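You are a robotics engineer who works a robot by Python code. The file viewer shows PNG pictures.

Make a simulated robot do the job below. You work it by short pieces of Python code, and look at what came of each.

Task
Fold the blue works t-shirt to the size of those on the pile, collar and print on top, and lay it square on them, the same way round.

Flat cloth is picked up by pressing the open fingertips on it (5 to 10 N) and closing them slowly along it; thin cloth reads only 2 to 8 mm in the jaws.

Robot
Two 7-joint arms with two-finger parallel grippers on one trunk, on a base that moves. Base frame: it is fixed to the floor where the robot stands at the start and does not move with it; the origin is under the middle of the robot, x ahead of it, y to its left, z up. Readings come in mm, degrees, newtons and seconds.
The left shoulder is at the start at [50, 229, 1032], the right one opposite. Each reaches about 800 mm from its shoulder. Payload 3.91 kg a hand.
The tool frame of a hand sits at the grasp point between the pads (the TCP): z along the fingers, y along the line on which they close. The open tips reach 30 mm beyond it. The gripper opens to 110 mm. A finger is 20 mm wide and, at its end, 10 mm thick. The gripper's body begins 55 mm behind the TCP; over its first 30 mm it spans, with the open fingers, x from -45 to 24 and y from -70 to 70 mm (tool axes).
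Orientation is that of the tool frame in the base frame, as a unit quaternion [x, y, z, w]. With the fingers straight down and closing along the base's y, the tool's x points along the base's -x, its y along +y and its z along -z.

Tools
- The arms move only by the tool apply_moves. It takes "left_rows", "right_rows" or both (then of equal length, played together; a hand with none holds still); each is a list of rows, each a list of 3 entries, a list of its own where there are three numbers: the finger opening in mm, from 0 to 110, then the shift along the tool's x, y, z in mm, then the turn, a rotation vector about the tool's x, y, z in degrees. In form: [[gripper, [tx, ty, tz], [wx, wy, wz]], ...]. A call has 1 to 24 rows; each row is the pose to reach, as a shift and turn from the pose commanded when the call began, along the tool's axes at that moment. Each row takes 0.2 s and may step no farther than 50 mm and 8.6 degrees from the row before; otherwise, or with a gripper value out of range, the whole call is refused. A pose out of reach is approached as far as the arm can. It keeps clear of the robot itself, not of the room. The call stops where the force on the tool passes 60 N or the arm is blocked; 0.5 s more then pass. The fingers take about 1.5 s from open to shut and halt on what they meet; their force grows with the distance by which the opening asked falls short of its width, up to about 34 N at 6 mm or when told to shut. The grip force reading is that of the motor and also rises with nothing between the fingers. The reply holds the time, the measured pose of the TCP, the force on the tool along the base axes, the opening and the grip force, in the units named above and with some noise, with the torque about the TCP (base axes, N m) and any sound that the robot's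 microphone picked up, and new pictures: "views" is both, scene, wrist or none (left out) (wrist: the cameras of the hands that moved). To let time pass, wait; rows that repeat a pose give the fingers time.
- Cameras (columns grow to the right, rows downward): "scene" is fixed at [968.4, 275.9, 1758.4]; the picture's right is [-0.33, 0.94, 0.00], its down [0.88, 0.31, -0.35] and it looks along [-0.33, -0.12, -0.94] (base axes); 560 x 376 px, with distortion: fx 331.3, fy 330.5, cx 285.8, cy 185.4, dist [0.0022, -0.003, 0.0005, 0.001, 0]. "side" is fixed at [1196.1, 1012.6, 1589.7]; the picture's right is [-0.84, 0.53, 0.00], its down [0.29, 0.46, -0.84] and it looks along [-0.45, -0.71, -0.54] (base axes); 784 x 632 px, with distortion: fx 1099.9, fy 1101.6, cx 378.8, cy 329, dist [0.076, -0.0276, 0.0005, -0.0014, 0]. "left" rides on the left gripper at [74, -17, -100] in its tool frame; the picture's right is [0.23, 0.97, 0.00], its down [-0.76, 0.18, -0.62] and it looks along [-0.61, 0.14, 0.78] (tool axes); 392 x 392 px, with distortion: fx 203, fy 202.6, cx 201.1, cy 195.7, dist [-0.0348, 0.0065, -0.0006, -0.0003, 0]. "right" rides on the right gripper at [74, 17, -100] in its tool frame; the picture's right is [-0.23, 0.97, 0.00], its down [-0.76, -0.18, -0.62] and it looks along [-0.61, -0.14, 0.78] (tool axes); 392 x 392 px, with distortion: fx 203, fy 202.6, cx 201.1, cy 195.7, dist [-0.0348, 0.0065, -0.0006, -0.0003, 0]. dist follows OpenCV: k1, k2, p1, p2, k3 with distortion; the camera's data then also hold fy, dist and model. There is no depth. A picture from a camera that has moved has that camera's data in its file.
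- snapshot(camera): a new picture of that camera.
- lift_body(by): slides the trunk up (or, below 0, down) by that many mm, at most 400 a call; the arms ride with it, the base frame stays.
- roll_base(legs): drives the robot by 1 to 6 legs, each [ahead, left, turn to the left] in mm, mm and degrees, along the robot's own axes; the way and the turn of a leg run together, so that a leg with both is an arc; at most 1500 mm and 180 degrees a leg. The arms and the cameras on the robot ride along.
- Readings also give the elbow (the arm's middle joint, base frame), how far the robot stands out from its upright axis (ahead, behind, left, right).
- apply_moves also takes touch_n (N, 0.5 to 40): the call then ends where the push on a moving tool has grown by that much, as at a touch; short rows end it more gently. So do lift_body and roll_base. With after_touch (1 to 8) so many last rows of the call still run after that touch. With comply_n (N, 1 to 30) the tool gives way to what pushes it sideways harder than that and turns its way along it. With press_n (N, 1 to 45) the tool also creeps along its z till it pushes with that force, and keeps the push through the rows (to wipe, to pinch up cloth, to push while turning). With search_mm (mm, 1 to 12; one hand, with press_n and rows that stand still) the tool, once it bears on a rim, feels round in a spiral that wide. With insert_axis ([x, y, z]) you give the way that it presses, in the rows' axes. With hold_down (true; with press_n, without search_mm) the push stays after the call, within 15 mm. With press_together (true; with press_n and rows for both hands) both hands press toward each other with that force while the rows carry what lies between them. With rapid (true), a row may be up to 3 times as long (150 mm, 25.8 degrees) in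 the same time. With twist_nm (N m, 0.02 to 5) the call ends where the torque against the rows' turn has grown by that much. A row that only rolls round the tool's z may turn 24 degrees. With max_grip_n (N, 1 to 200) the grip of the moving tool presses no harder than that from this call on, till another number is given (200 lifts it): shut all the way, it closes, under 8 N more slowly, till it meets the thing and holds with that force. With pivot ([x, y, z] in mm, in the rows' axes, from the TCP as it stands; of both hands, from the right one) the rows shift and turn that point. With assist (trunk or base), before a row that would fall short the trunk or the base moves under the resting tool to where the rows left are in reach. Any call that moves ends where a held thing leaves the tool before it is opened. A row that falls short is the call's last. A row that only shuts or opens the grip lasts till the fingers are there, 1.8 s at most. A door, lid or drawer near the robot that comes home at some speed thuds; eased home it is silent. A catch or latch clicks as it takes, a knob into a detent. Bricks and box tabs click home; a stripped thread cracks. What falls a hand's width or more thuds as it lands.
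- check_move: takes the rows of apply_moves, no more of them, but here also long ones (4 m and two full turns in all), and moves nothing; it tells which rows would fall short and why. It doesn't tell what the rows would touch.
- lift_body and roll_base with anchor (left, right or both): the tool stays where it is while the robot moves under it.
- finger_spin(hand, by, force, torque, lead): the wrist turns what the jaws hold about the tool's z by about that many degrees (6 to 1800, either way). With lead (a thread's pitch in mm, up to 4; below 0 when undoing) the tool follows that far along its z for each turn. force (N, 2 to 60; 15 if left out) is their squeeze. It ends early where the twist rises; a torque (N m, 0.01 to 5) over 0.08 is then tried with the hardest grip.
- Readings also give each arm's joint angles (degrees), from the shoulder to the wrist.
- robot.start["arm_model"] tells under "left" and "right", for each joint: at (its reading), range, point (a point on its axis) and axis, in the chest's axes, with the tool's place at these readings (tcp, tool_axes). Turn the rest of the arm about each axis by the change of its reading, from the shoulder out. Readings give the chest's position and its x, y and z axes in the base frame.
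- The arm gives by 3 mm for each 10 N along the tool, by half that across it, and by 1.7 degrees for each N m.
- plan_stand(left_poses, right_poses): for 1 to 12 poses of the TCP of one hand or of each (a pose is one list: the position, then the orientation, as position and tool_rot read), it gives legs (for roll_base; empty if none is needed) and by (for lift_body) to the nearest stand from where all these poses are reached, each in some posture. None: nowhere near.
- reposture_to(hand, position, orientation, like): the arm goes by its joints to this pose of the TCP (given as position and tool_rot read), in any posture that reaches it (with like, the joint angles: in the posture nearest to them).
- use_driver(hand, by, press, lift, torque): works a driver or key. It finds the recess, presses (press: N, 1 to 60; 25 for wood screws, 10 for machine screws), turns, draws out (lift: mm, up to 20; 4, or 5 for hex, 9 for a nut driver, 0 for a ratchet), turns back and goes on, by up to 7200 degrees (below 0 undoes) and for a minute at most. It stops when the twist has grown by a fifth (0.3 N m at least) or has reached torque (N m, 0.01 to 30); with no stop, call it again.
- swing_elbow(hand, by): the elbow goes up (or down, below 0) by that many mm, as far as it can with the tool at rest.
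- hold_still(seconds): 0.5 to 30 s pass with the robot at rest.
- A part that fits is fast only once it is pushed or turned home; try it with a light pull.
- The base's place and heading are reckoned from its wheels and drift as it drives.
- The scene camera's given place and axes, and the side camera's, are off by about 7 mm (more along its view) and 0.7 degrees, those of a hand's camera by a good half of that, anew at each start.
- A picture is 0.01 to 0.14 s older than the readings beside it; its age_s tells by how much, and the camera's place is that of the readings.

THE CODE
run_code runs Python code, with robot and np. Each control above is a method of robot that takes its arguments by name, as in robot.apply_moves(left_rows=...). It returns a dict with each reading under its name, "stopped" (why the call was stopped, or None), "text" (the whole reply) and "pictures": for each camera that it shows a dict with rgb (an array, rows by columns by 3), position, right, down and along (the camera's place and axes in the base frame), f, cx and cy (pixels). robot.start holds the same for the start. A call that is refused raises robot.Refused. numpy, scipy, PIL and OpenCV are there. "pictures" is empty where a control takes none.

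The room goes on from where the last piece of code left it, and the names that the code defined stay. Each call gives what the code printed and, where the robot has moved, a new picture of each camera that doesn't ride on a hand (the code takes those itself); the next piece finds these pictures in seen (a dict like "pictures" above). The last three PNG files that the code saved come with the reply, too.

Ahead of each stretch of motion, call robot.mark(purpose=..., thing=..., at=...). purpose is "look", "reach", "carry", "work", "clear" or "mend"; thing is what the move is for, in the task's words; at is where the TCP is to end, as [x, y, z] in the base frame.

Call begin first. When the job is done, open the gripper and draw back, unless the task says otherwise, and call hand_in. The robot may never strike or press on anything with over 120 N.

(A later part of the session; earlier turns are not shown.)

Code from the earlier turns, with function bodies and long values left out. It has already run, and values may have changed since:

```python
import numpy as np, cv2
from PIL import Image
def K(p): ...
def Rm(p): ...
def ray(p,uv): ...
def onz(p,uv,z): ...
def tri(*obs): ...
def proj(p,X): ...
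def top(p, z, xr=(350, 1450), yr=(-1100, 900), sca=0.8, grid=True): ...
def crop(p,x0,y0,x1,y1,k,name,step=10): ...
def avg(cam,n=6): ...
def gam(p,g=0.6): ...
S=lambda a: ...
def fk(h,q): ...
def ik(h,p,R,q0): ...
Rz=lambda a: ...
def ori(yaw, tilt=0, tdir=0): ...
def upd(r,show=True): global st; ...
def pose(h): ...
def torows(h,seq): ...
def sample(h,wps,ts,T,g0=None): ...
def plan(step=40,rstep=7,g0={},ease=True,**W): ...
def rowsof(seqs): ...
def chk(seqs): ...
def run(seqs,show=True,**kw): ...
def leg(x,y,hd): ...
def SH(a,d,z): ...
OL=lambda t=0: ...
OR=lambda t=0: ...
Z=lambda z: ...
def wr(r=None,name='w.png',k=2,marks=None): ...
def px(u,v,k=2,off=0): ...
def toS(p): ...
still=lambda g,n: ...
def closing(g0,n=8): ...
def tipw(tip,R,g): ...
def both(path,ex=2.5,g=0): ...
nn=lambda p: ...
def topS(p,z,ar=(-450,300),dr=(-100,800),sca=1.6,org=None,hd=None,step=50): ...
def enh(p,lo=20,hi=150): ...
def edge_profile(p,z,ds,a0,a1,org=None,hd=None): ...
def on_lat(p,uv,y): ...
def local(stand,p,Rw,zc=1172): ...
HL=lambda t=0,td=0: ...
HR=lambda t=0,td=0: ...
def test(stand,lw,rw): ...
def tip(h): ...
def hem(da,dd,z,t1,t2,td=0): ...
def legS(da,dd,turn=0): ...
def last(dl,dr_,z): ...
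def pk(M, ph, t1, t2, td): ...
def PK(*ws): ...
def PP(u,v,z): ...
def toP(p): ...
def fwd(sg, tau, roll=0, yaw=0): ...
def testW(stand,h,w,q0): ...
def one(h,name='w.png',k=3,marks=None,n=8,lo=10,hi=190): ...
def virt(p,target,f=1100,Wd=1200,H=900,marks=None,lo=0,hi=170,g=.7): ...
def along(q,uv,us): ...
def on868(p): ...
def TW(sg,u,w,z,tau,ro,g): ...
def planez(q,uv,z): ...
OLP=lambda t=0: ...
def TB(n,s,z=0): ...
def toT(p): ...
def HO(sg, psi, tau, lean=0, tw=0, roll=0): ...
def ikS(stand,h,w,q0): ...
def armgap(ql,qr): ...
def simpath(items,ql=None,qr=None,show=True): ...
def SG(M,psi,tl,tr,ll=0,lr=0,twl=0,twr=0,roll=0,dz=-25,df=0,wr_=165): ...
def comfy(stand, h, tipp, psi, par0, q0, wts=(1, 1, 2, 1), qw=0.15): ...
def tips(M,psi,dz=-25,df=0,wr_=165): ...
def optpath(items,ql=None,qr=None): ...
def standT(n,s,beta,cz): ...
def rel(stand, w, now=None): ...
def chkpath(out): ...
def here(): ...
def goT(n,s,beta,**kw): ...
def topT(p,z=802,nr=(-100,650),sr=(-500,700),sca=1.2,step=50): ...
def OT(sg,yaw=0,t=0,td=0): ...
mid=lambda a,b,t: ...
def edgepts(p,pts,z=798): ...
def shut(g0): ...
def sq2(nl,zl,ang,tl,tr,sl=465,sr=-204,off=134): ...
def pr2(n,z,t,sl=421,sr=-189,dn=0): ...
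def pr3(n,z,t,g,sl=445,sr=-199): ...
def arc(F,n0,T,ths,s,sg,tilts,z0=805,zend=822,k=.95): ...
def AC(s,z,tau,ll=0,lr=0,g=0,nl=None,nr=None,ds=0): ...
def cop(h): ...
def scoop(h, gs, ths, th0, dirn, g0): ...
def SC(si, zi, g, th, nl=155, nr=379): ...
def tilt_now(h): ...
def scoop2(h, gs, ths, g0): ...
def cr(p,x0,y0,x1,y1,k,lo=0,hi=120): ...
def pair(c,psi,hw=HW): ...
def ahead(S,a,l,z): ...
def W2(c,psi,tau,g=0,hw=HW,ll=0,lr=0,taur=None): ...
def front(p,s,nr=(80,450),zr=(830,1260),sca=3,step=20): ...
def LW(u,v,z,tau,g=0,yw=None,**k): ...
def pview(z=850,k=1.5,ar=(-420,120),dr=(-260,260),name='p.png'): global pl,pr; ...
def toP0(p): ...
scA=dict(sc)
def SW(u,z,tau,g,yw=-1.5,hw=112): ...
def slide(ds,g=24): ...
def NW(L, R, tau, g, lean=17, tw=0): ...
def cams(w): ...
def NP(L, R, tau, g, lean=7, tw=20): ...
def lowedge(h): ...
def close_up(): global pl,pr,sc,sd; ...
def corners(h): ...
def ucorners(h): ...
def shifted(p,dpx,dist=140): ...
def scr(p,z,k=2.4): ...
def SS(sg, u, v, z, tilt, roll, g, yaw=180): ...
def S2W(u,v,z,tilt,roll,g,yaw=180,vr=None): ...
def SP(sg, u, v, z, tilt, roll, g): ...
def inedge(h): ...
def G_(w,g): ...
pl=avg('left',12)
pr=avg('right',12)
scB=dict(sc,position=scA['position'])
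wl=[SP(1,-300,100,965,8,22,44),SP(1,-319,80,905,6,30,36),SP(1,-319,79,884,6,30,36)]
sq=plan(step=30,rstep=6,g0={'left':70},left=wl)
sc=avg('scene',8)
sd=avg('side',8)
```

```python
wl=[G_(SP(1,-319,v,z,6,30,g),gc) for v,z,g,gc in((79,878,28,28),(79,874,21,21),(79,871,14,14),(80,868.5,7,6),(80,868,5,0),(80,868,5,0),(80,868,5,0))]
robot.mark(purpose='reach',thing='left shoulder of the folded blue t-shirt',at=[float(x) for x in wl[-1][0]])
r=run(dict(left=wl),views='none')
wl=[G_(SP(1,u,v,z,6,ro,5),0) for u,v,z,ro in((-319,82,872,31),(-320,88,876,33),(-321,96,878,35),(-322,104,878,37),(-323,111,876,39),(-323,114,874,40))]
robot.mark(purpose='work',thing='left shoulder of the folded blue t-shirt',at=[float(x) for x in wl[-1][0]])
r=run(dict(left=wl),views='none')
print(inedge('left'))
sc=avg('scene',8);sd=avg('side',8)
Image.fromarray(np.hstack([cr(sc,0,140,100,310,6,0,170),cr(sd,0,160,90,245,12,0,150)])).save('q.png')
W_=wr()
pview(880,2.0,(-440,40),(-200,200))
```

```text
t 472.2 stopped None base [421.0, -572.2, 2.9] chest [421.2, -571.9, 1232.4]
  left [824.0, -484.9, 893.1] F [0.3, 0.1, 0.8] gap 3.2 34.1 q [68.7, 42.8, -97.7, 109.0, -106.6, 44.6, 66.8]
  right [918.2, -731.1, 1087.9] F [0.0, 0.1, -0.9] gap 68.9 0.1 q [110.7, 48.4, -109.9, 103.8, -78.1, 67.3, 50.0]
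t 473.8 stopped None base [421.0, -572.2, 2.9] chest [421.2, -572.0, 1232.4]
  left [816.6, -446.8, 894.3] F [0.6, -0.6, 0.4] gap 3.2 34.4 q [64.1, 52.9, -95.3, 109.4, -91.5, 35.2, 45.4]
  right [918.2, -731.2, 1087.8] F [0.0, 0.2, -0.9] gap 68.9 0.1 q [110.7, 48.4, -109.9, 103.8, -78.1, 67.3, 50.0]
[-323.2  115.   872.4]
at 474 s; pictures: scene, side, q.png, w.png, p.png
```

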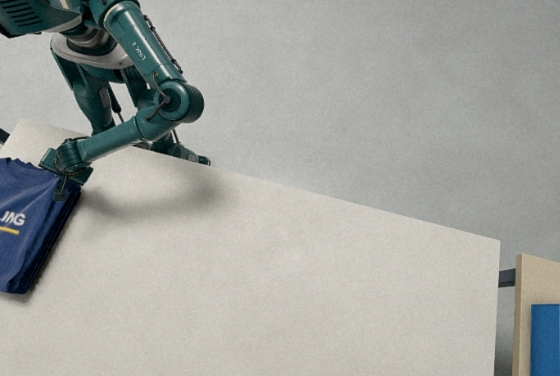

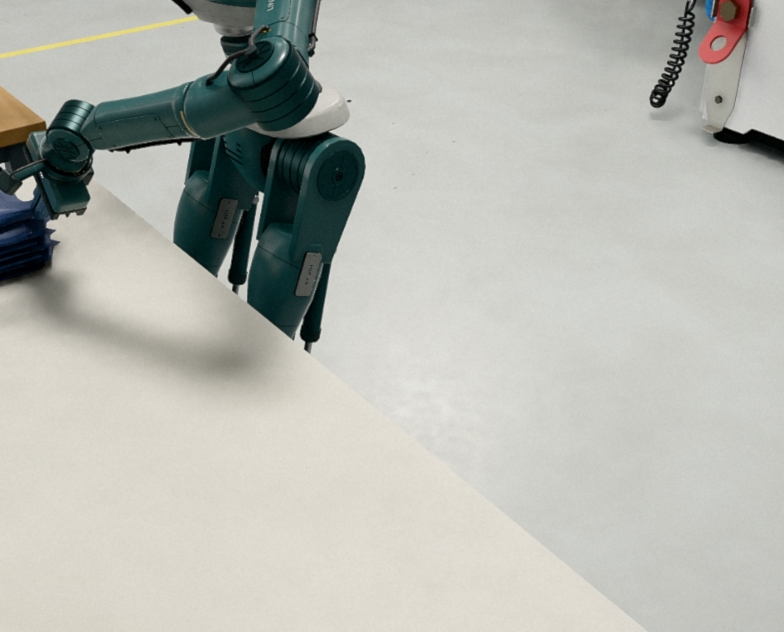

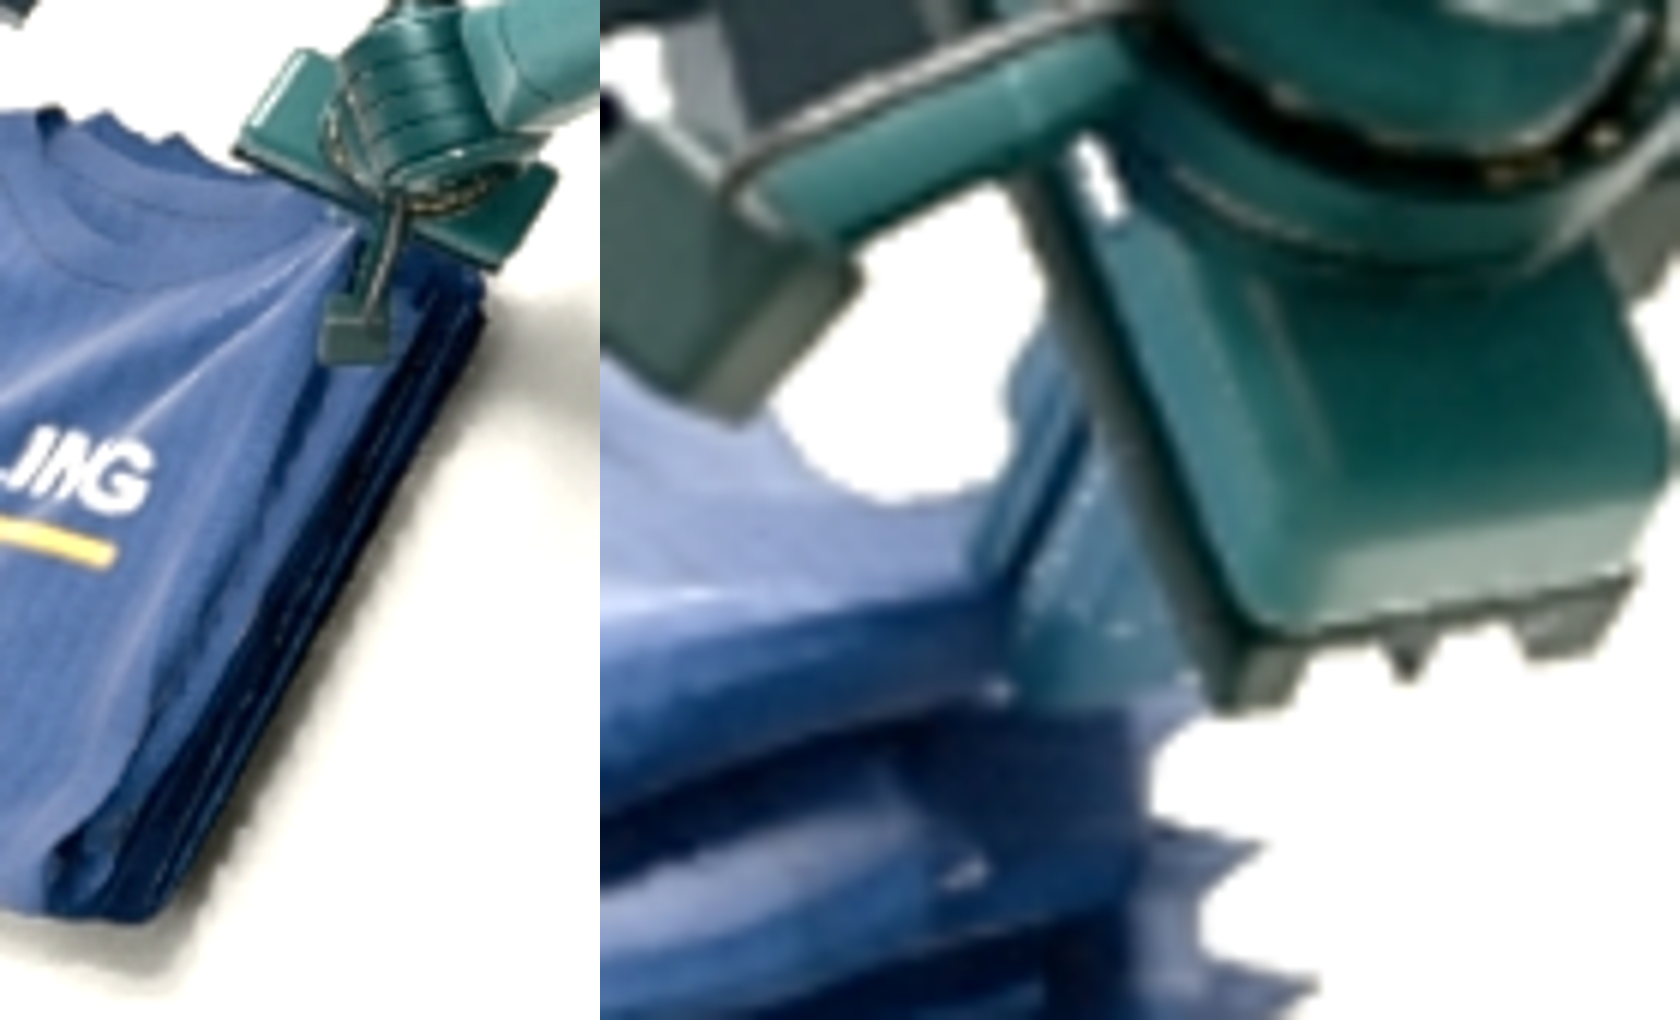

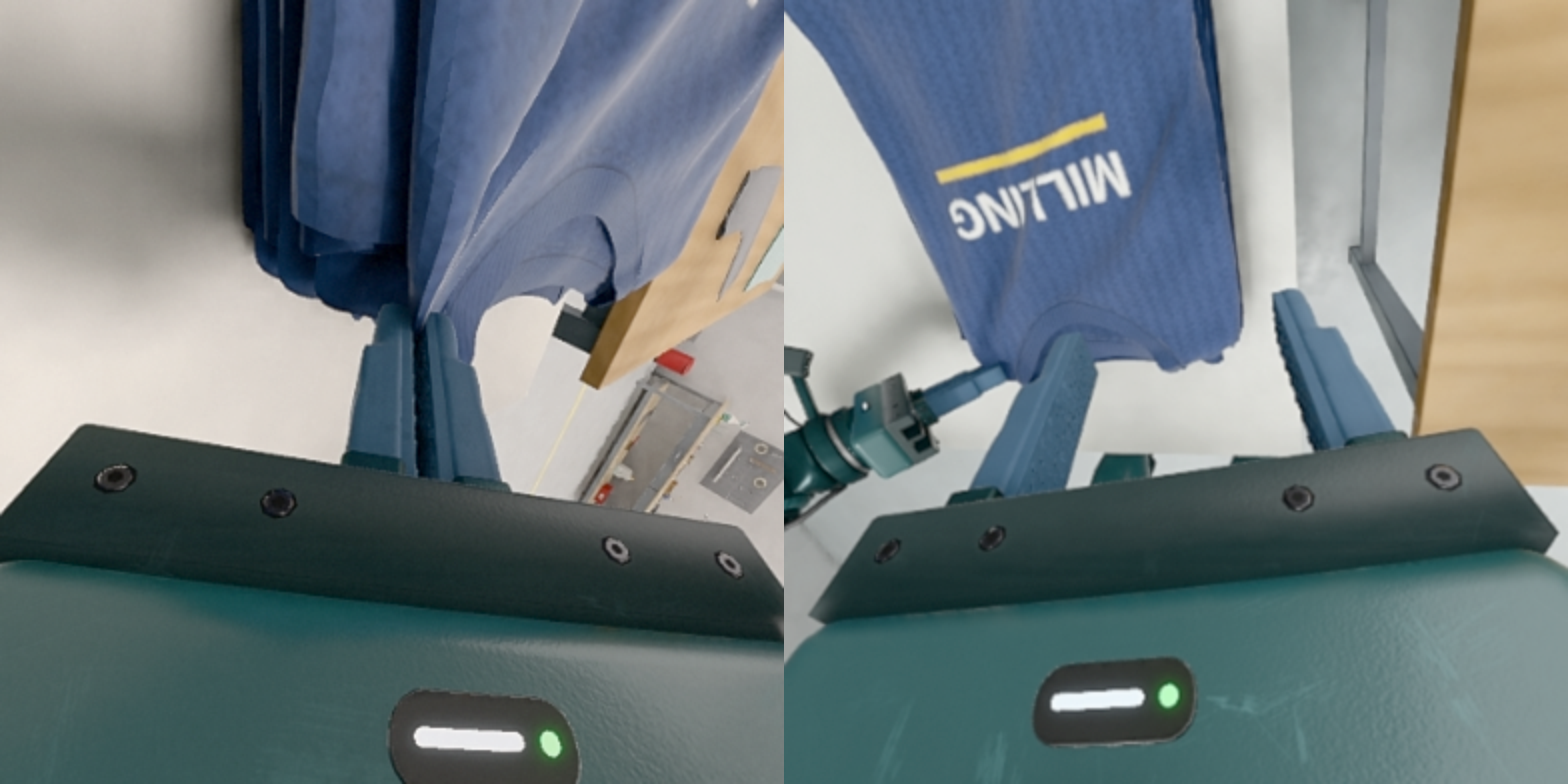

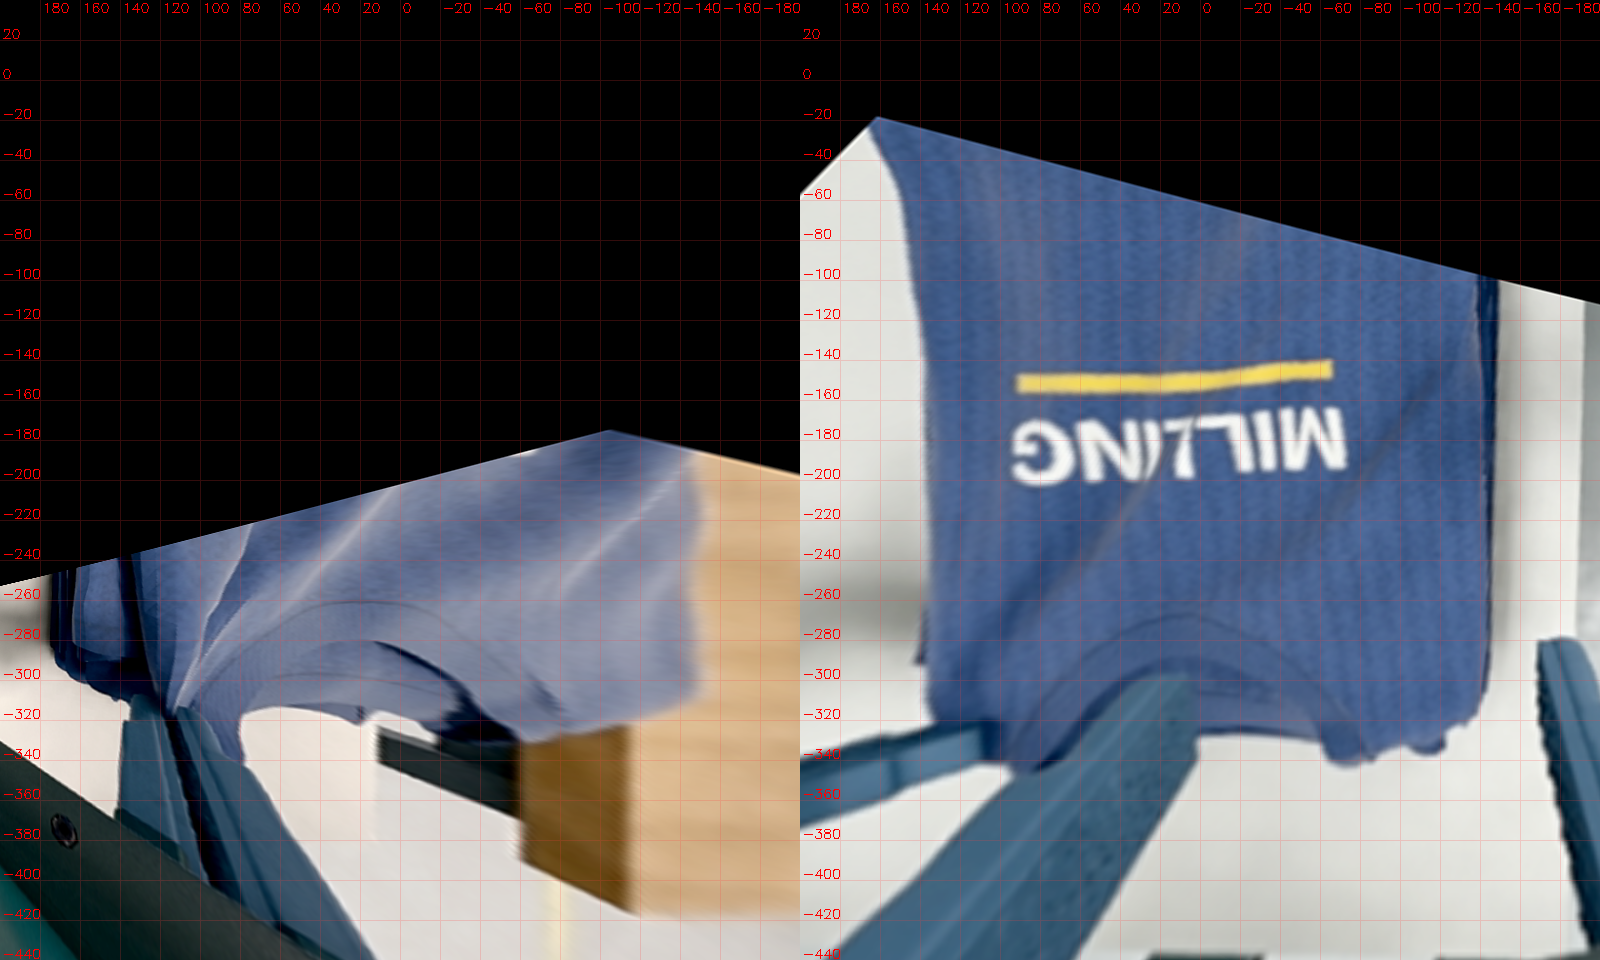

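```python
wl=[SP(1,-323,v,z,6,ro,g) for v,z,g,ro in((115,876,16,40),(116,880,24,40),(121,881,26,39),(130,881,26,38),(141,882,28,37),(151,888,30,35),(158,902,34,33))]
wl2=[SS(1,-335,185,965,6,24,55),SS(1,-375,200,1075,4,14,90)]
wr2=[SS(-1,-290,-172,1070,7,13,78),SS(-1,-375,-195,1075,4,14,90)]
print(robot.check_move(**rowsof(dict(left=wl+wl2,right=[pose('right')+(69,)]*len(wl)+wr2)))['text'])
robot.mark(purpose='clear',thing='folded blue t-shirt',at=[float(x) for x in wl2[-1][0]])
r=run(dict(left=wl),views='none')
sq=plan(step=35,rstep=6,g0={'left':34,'right':69},left=wl2,right=wr2);r=run(sq,views='none')
sc=avg('scene',10);sd=avg('side',10)
Image.fromarray(np.hstack([cr(sc,0,140,100,310,6,0,170),cr(sd,0,160,90,245,12,0,150)])).save('q.png')
W_=wr()
pview(880,2.0,(-440,40),(-200,200))
```

```text
every row is in reach
t 475.9 stopped None base [421.0, -572.2, 2.9] chest [421.2, -571.8, 1232.4]
  left [813.4, -393.9, 917.9] F [0.2, 0.2, 0.2] gap 33.7 0.0 q [68.4, 60.3, -94.3, 113.4, -91.2, 43.6, 45.8]
  right [918.2, -731.1, 1087.9] F [0.1, 0.0, -0.9] gap 68.9 0.0 q [110.7, 48.4, -109.9, 103.8, -78.1, 67.3, 50.0]
t 477.8 stopped None base [421.0, -572.2, 2.9] chest [421.5, -572.0, 1233.4]
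  left [760.4, -379.1, 1104.5] F [0.4, 0.0, 0.4] gap 89.8 0.1 q [96.3, 61.8, -84.8, 130.7, -79.6, 81.7, 69.3]
  right [790.6, -786.6, 1104.4] F [0.4, 0.7, -0.7] gap 88.7 0.1 q [117.2, 70.9, -108.6, 127.8, -73.9, 76.8, 54.1]
at 478 s; pictures: scene, side, q.png, w.png, p.png
```

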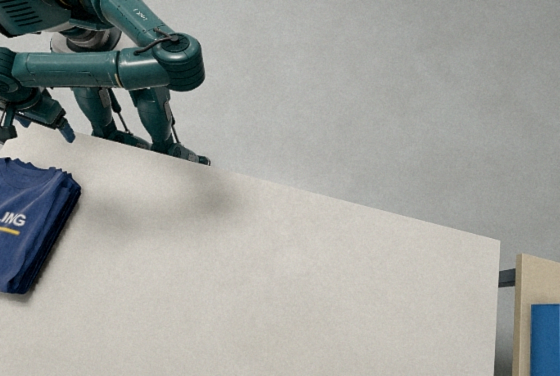

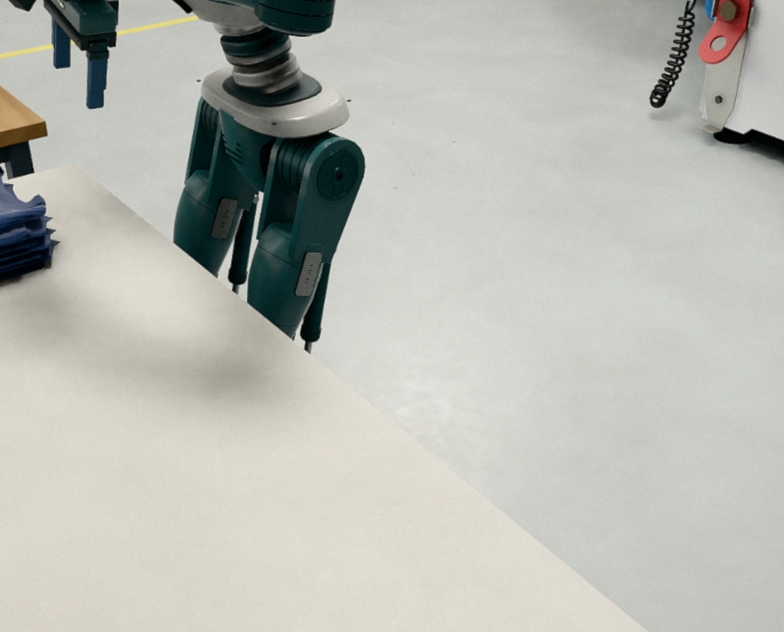

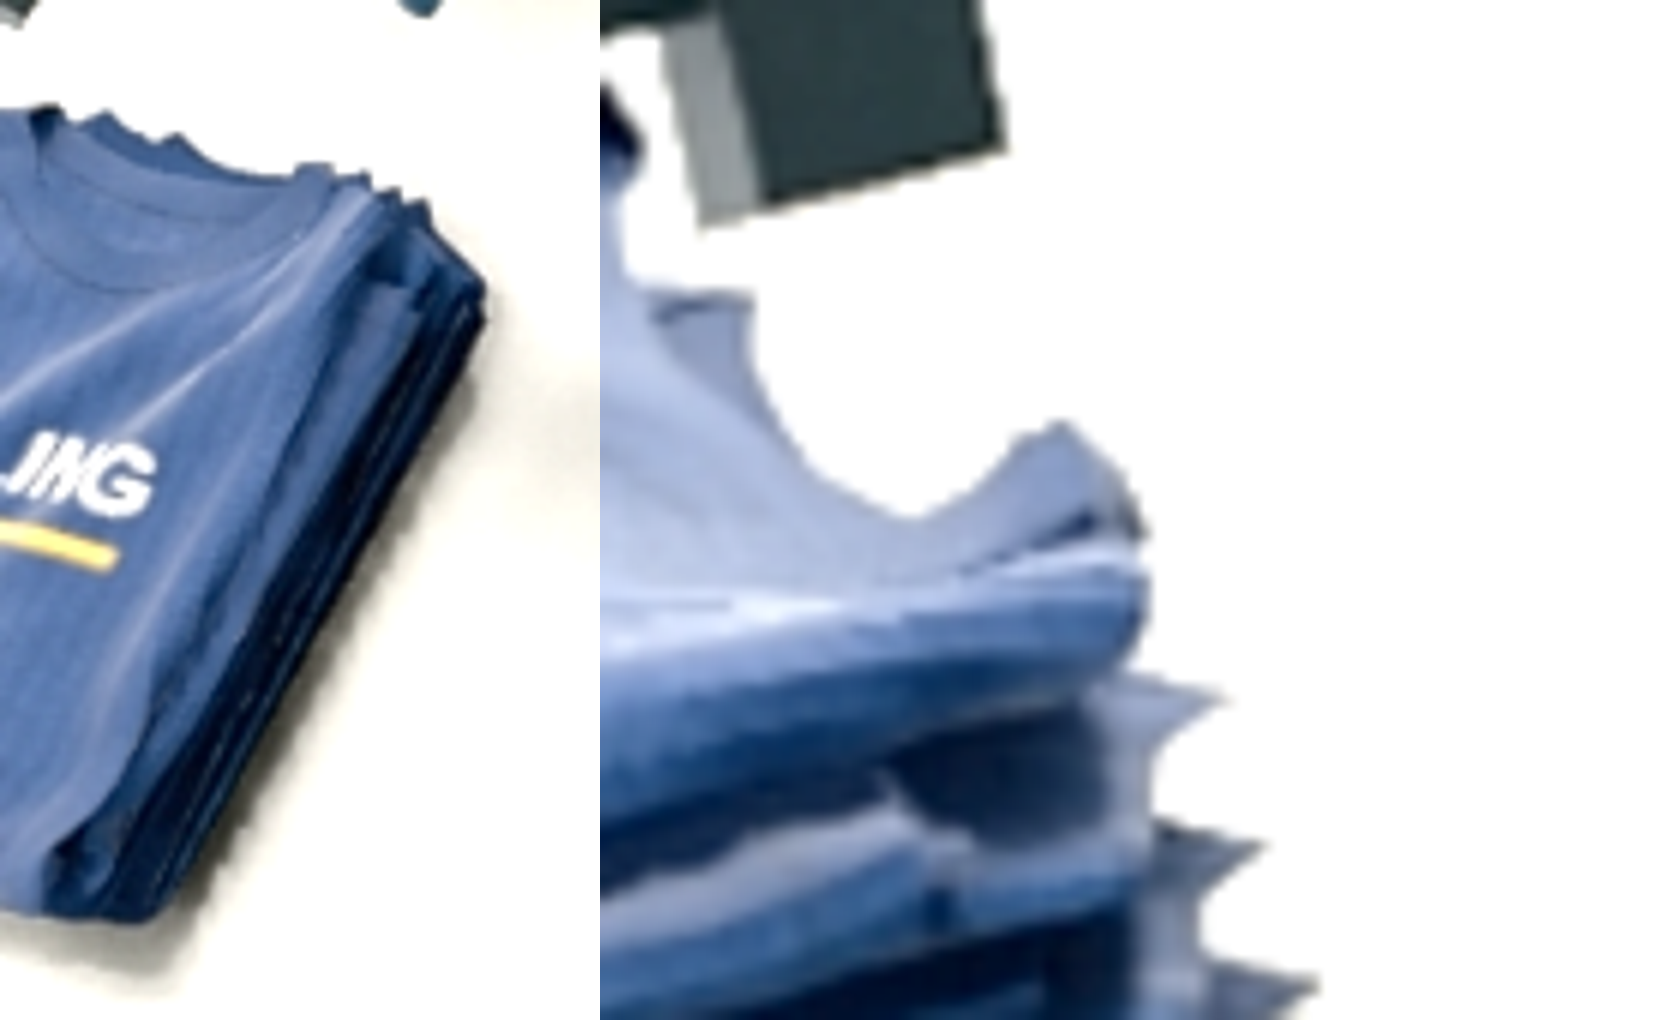

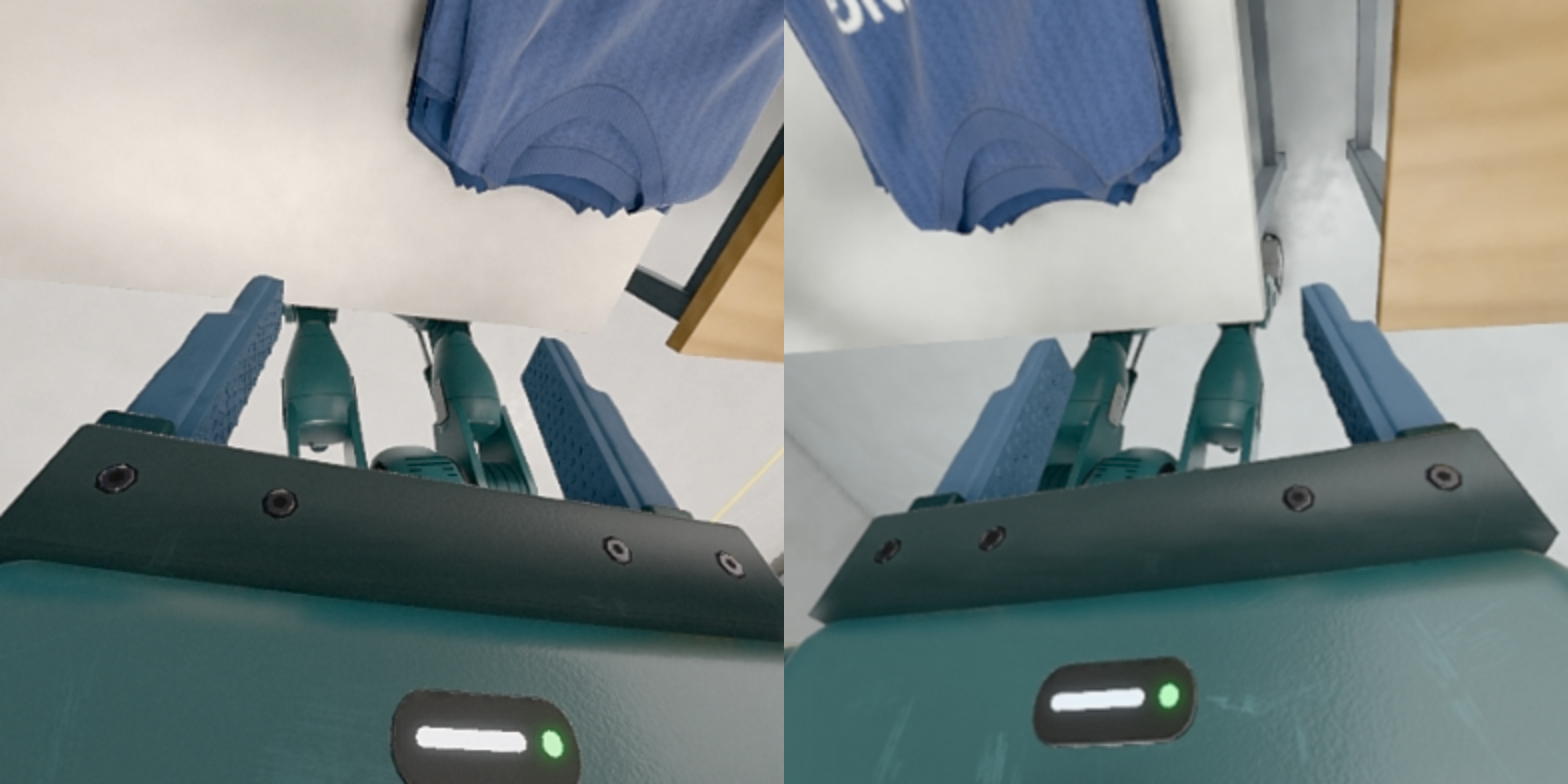

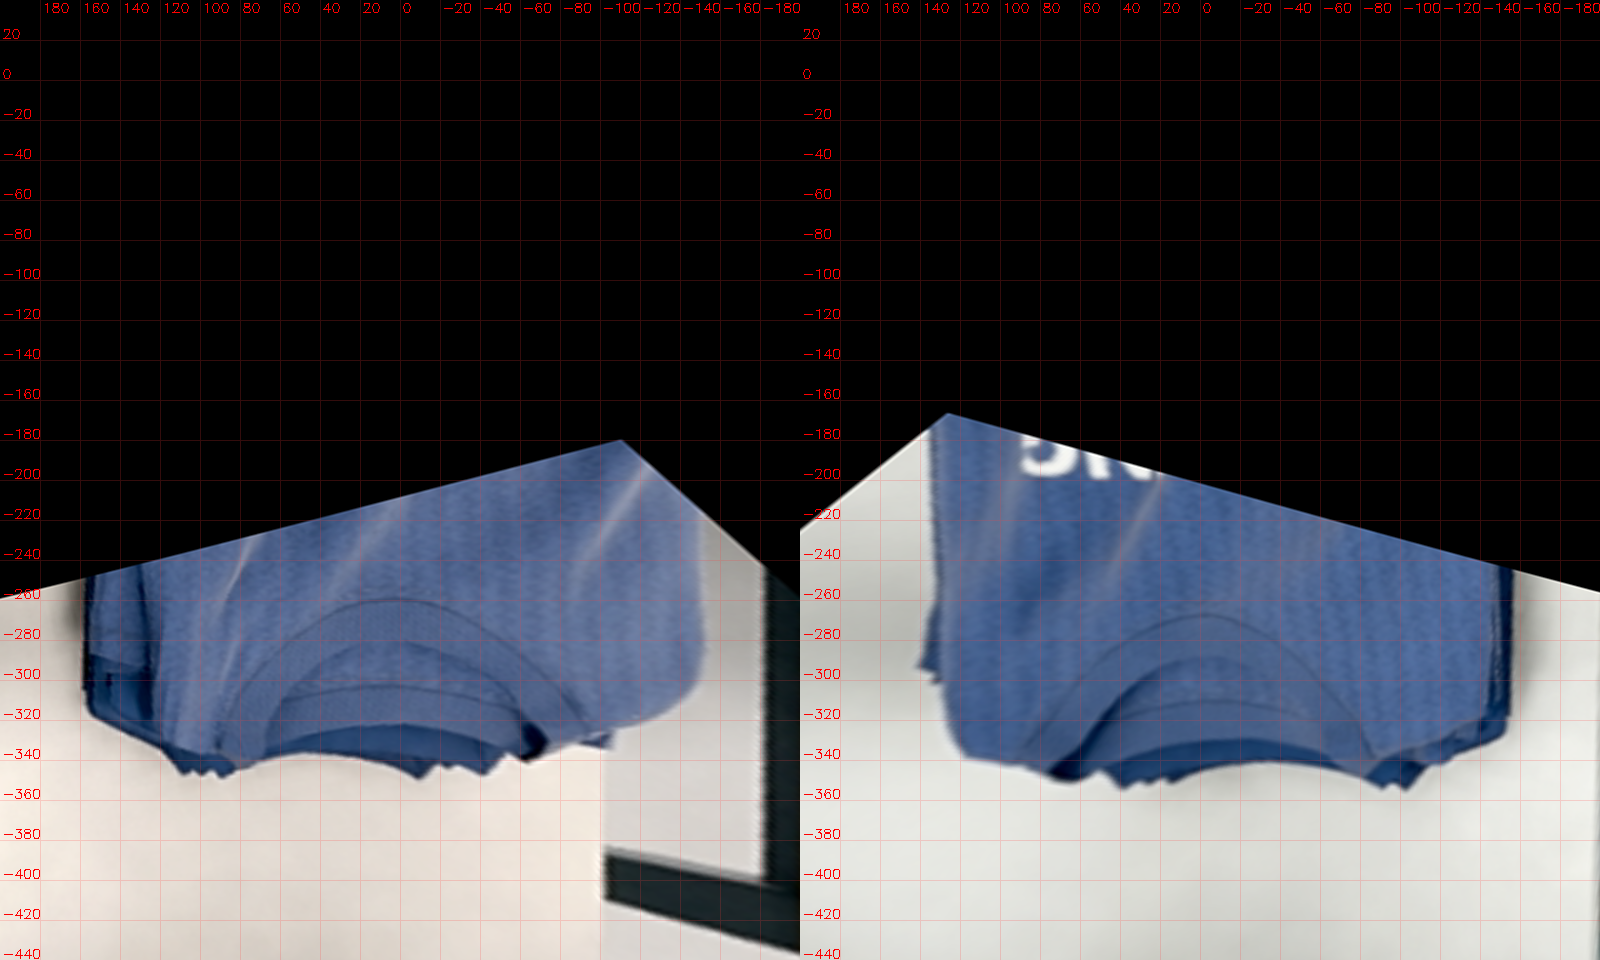

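Request:
hand_in()

```text
Handed in.
```

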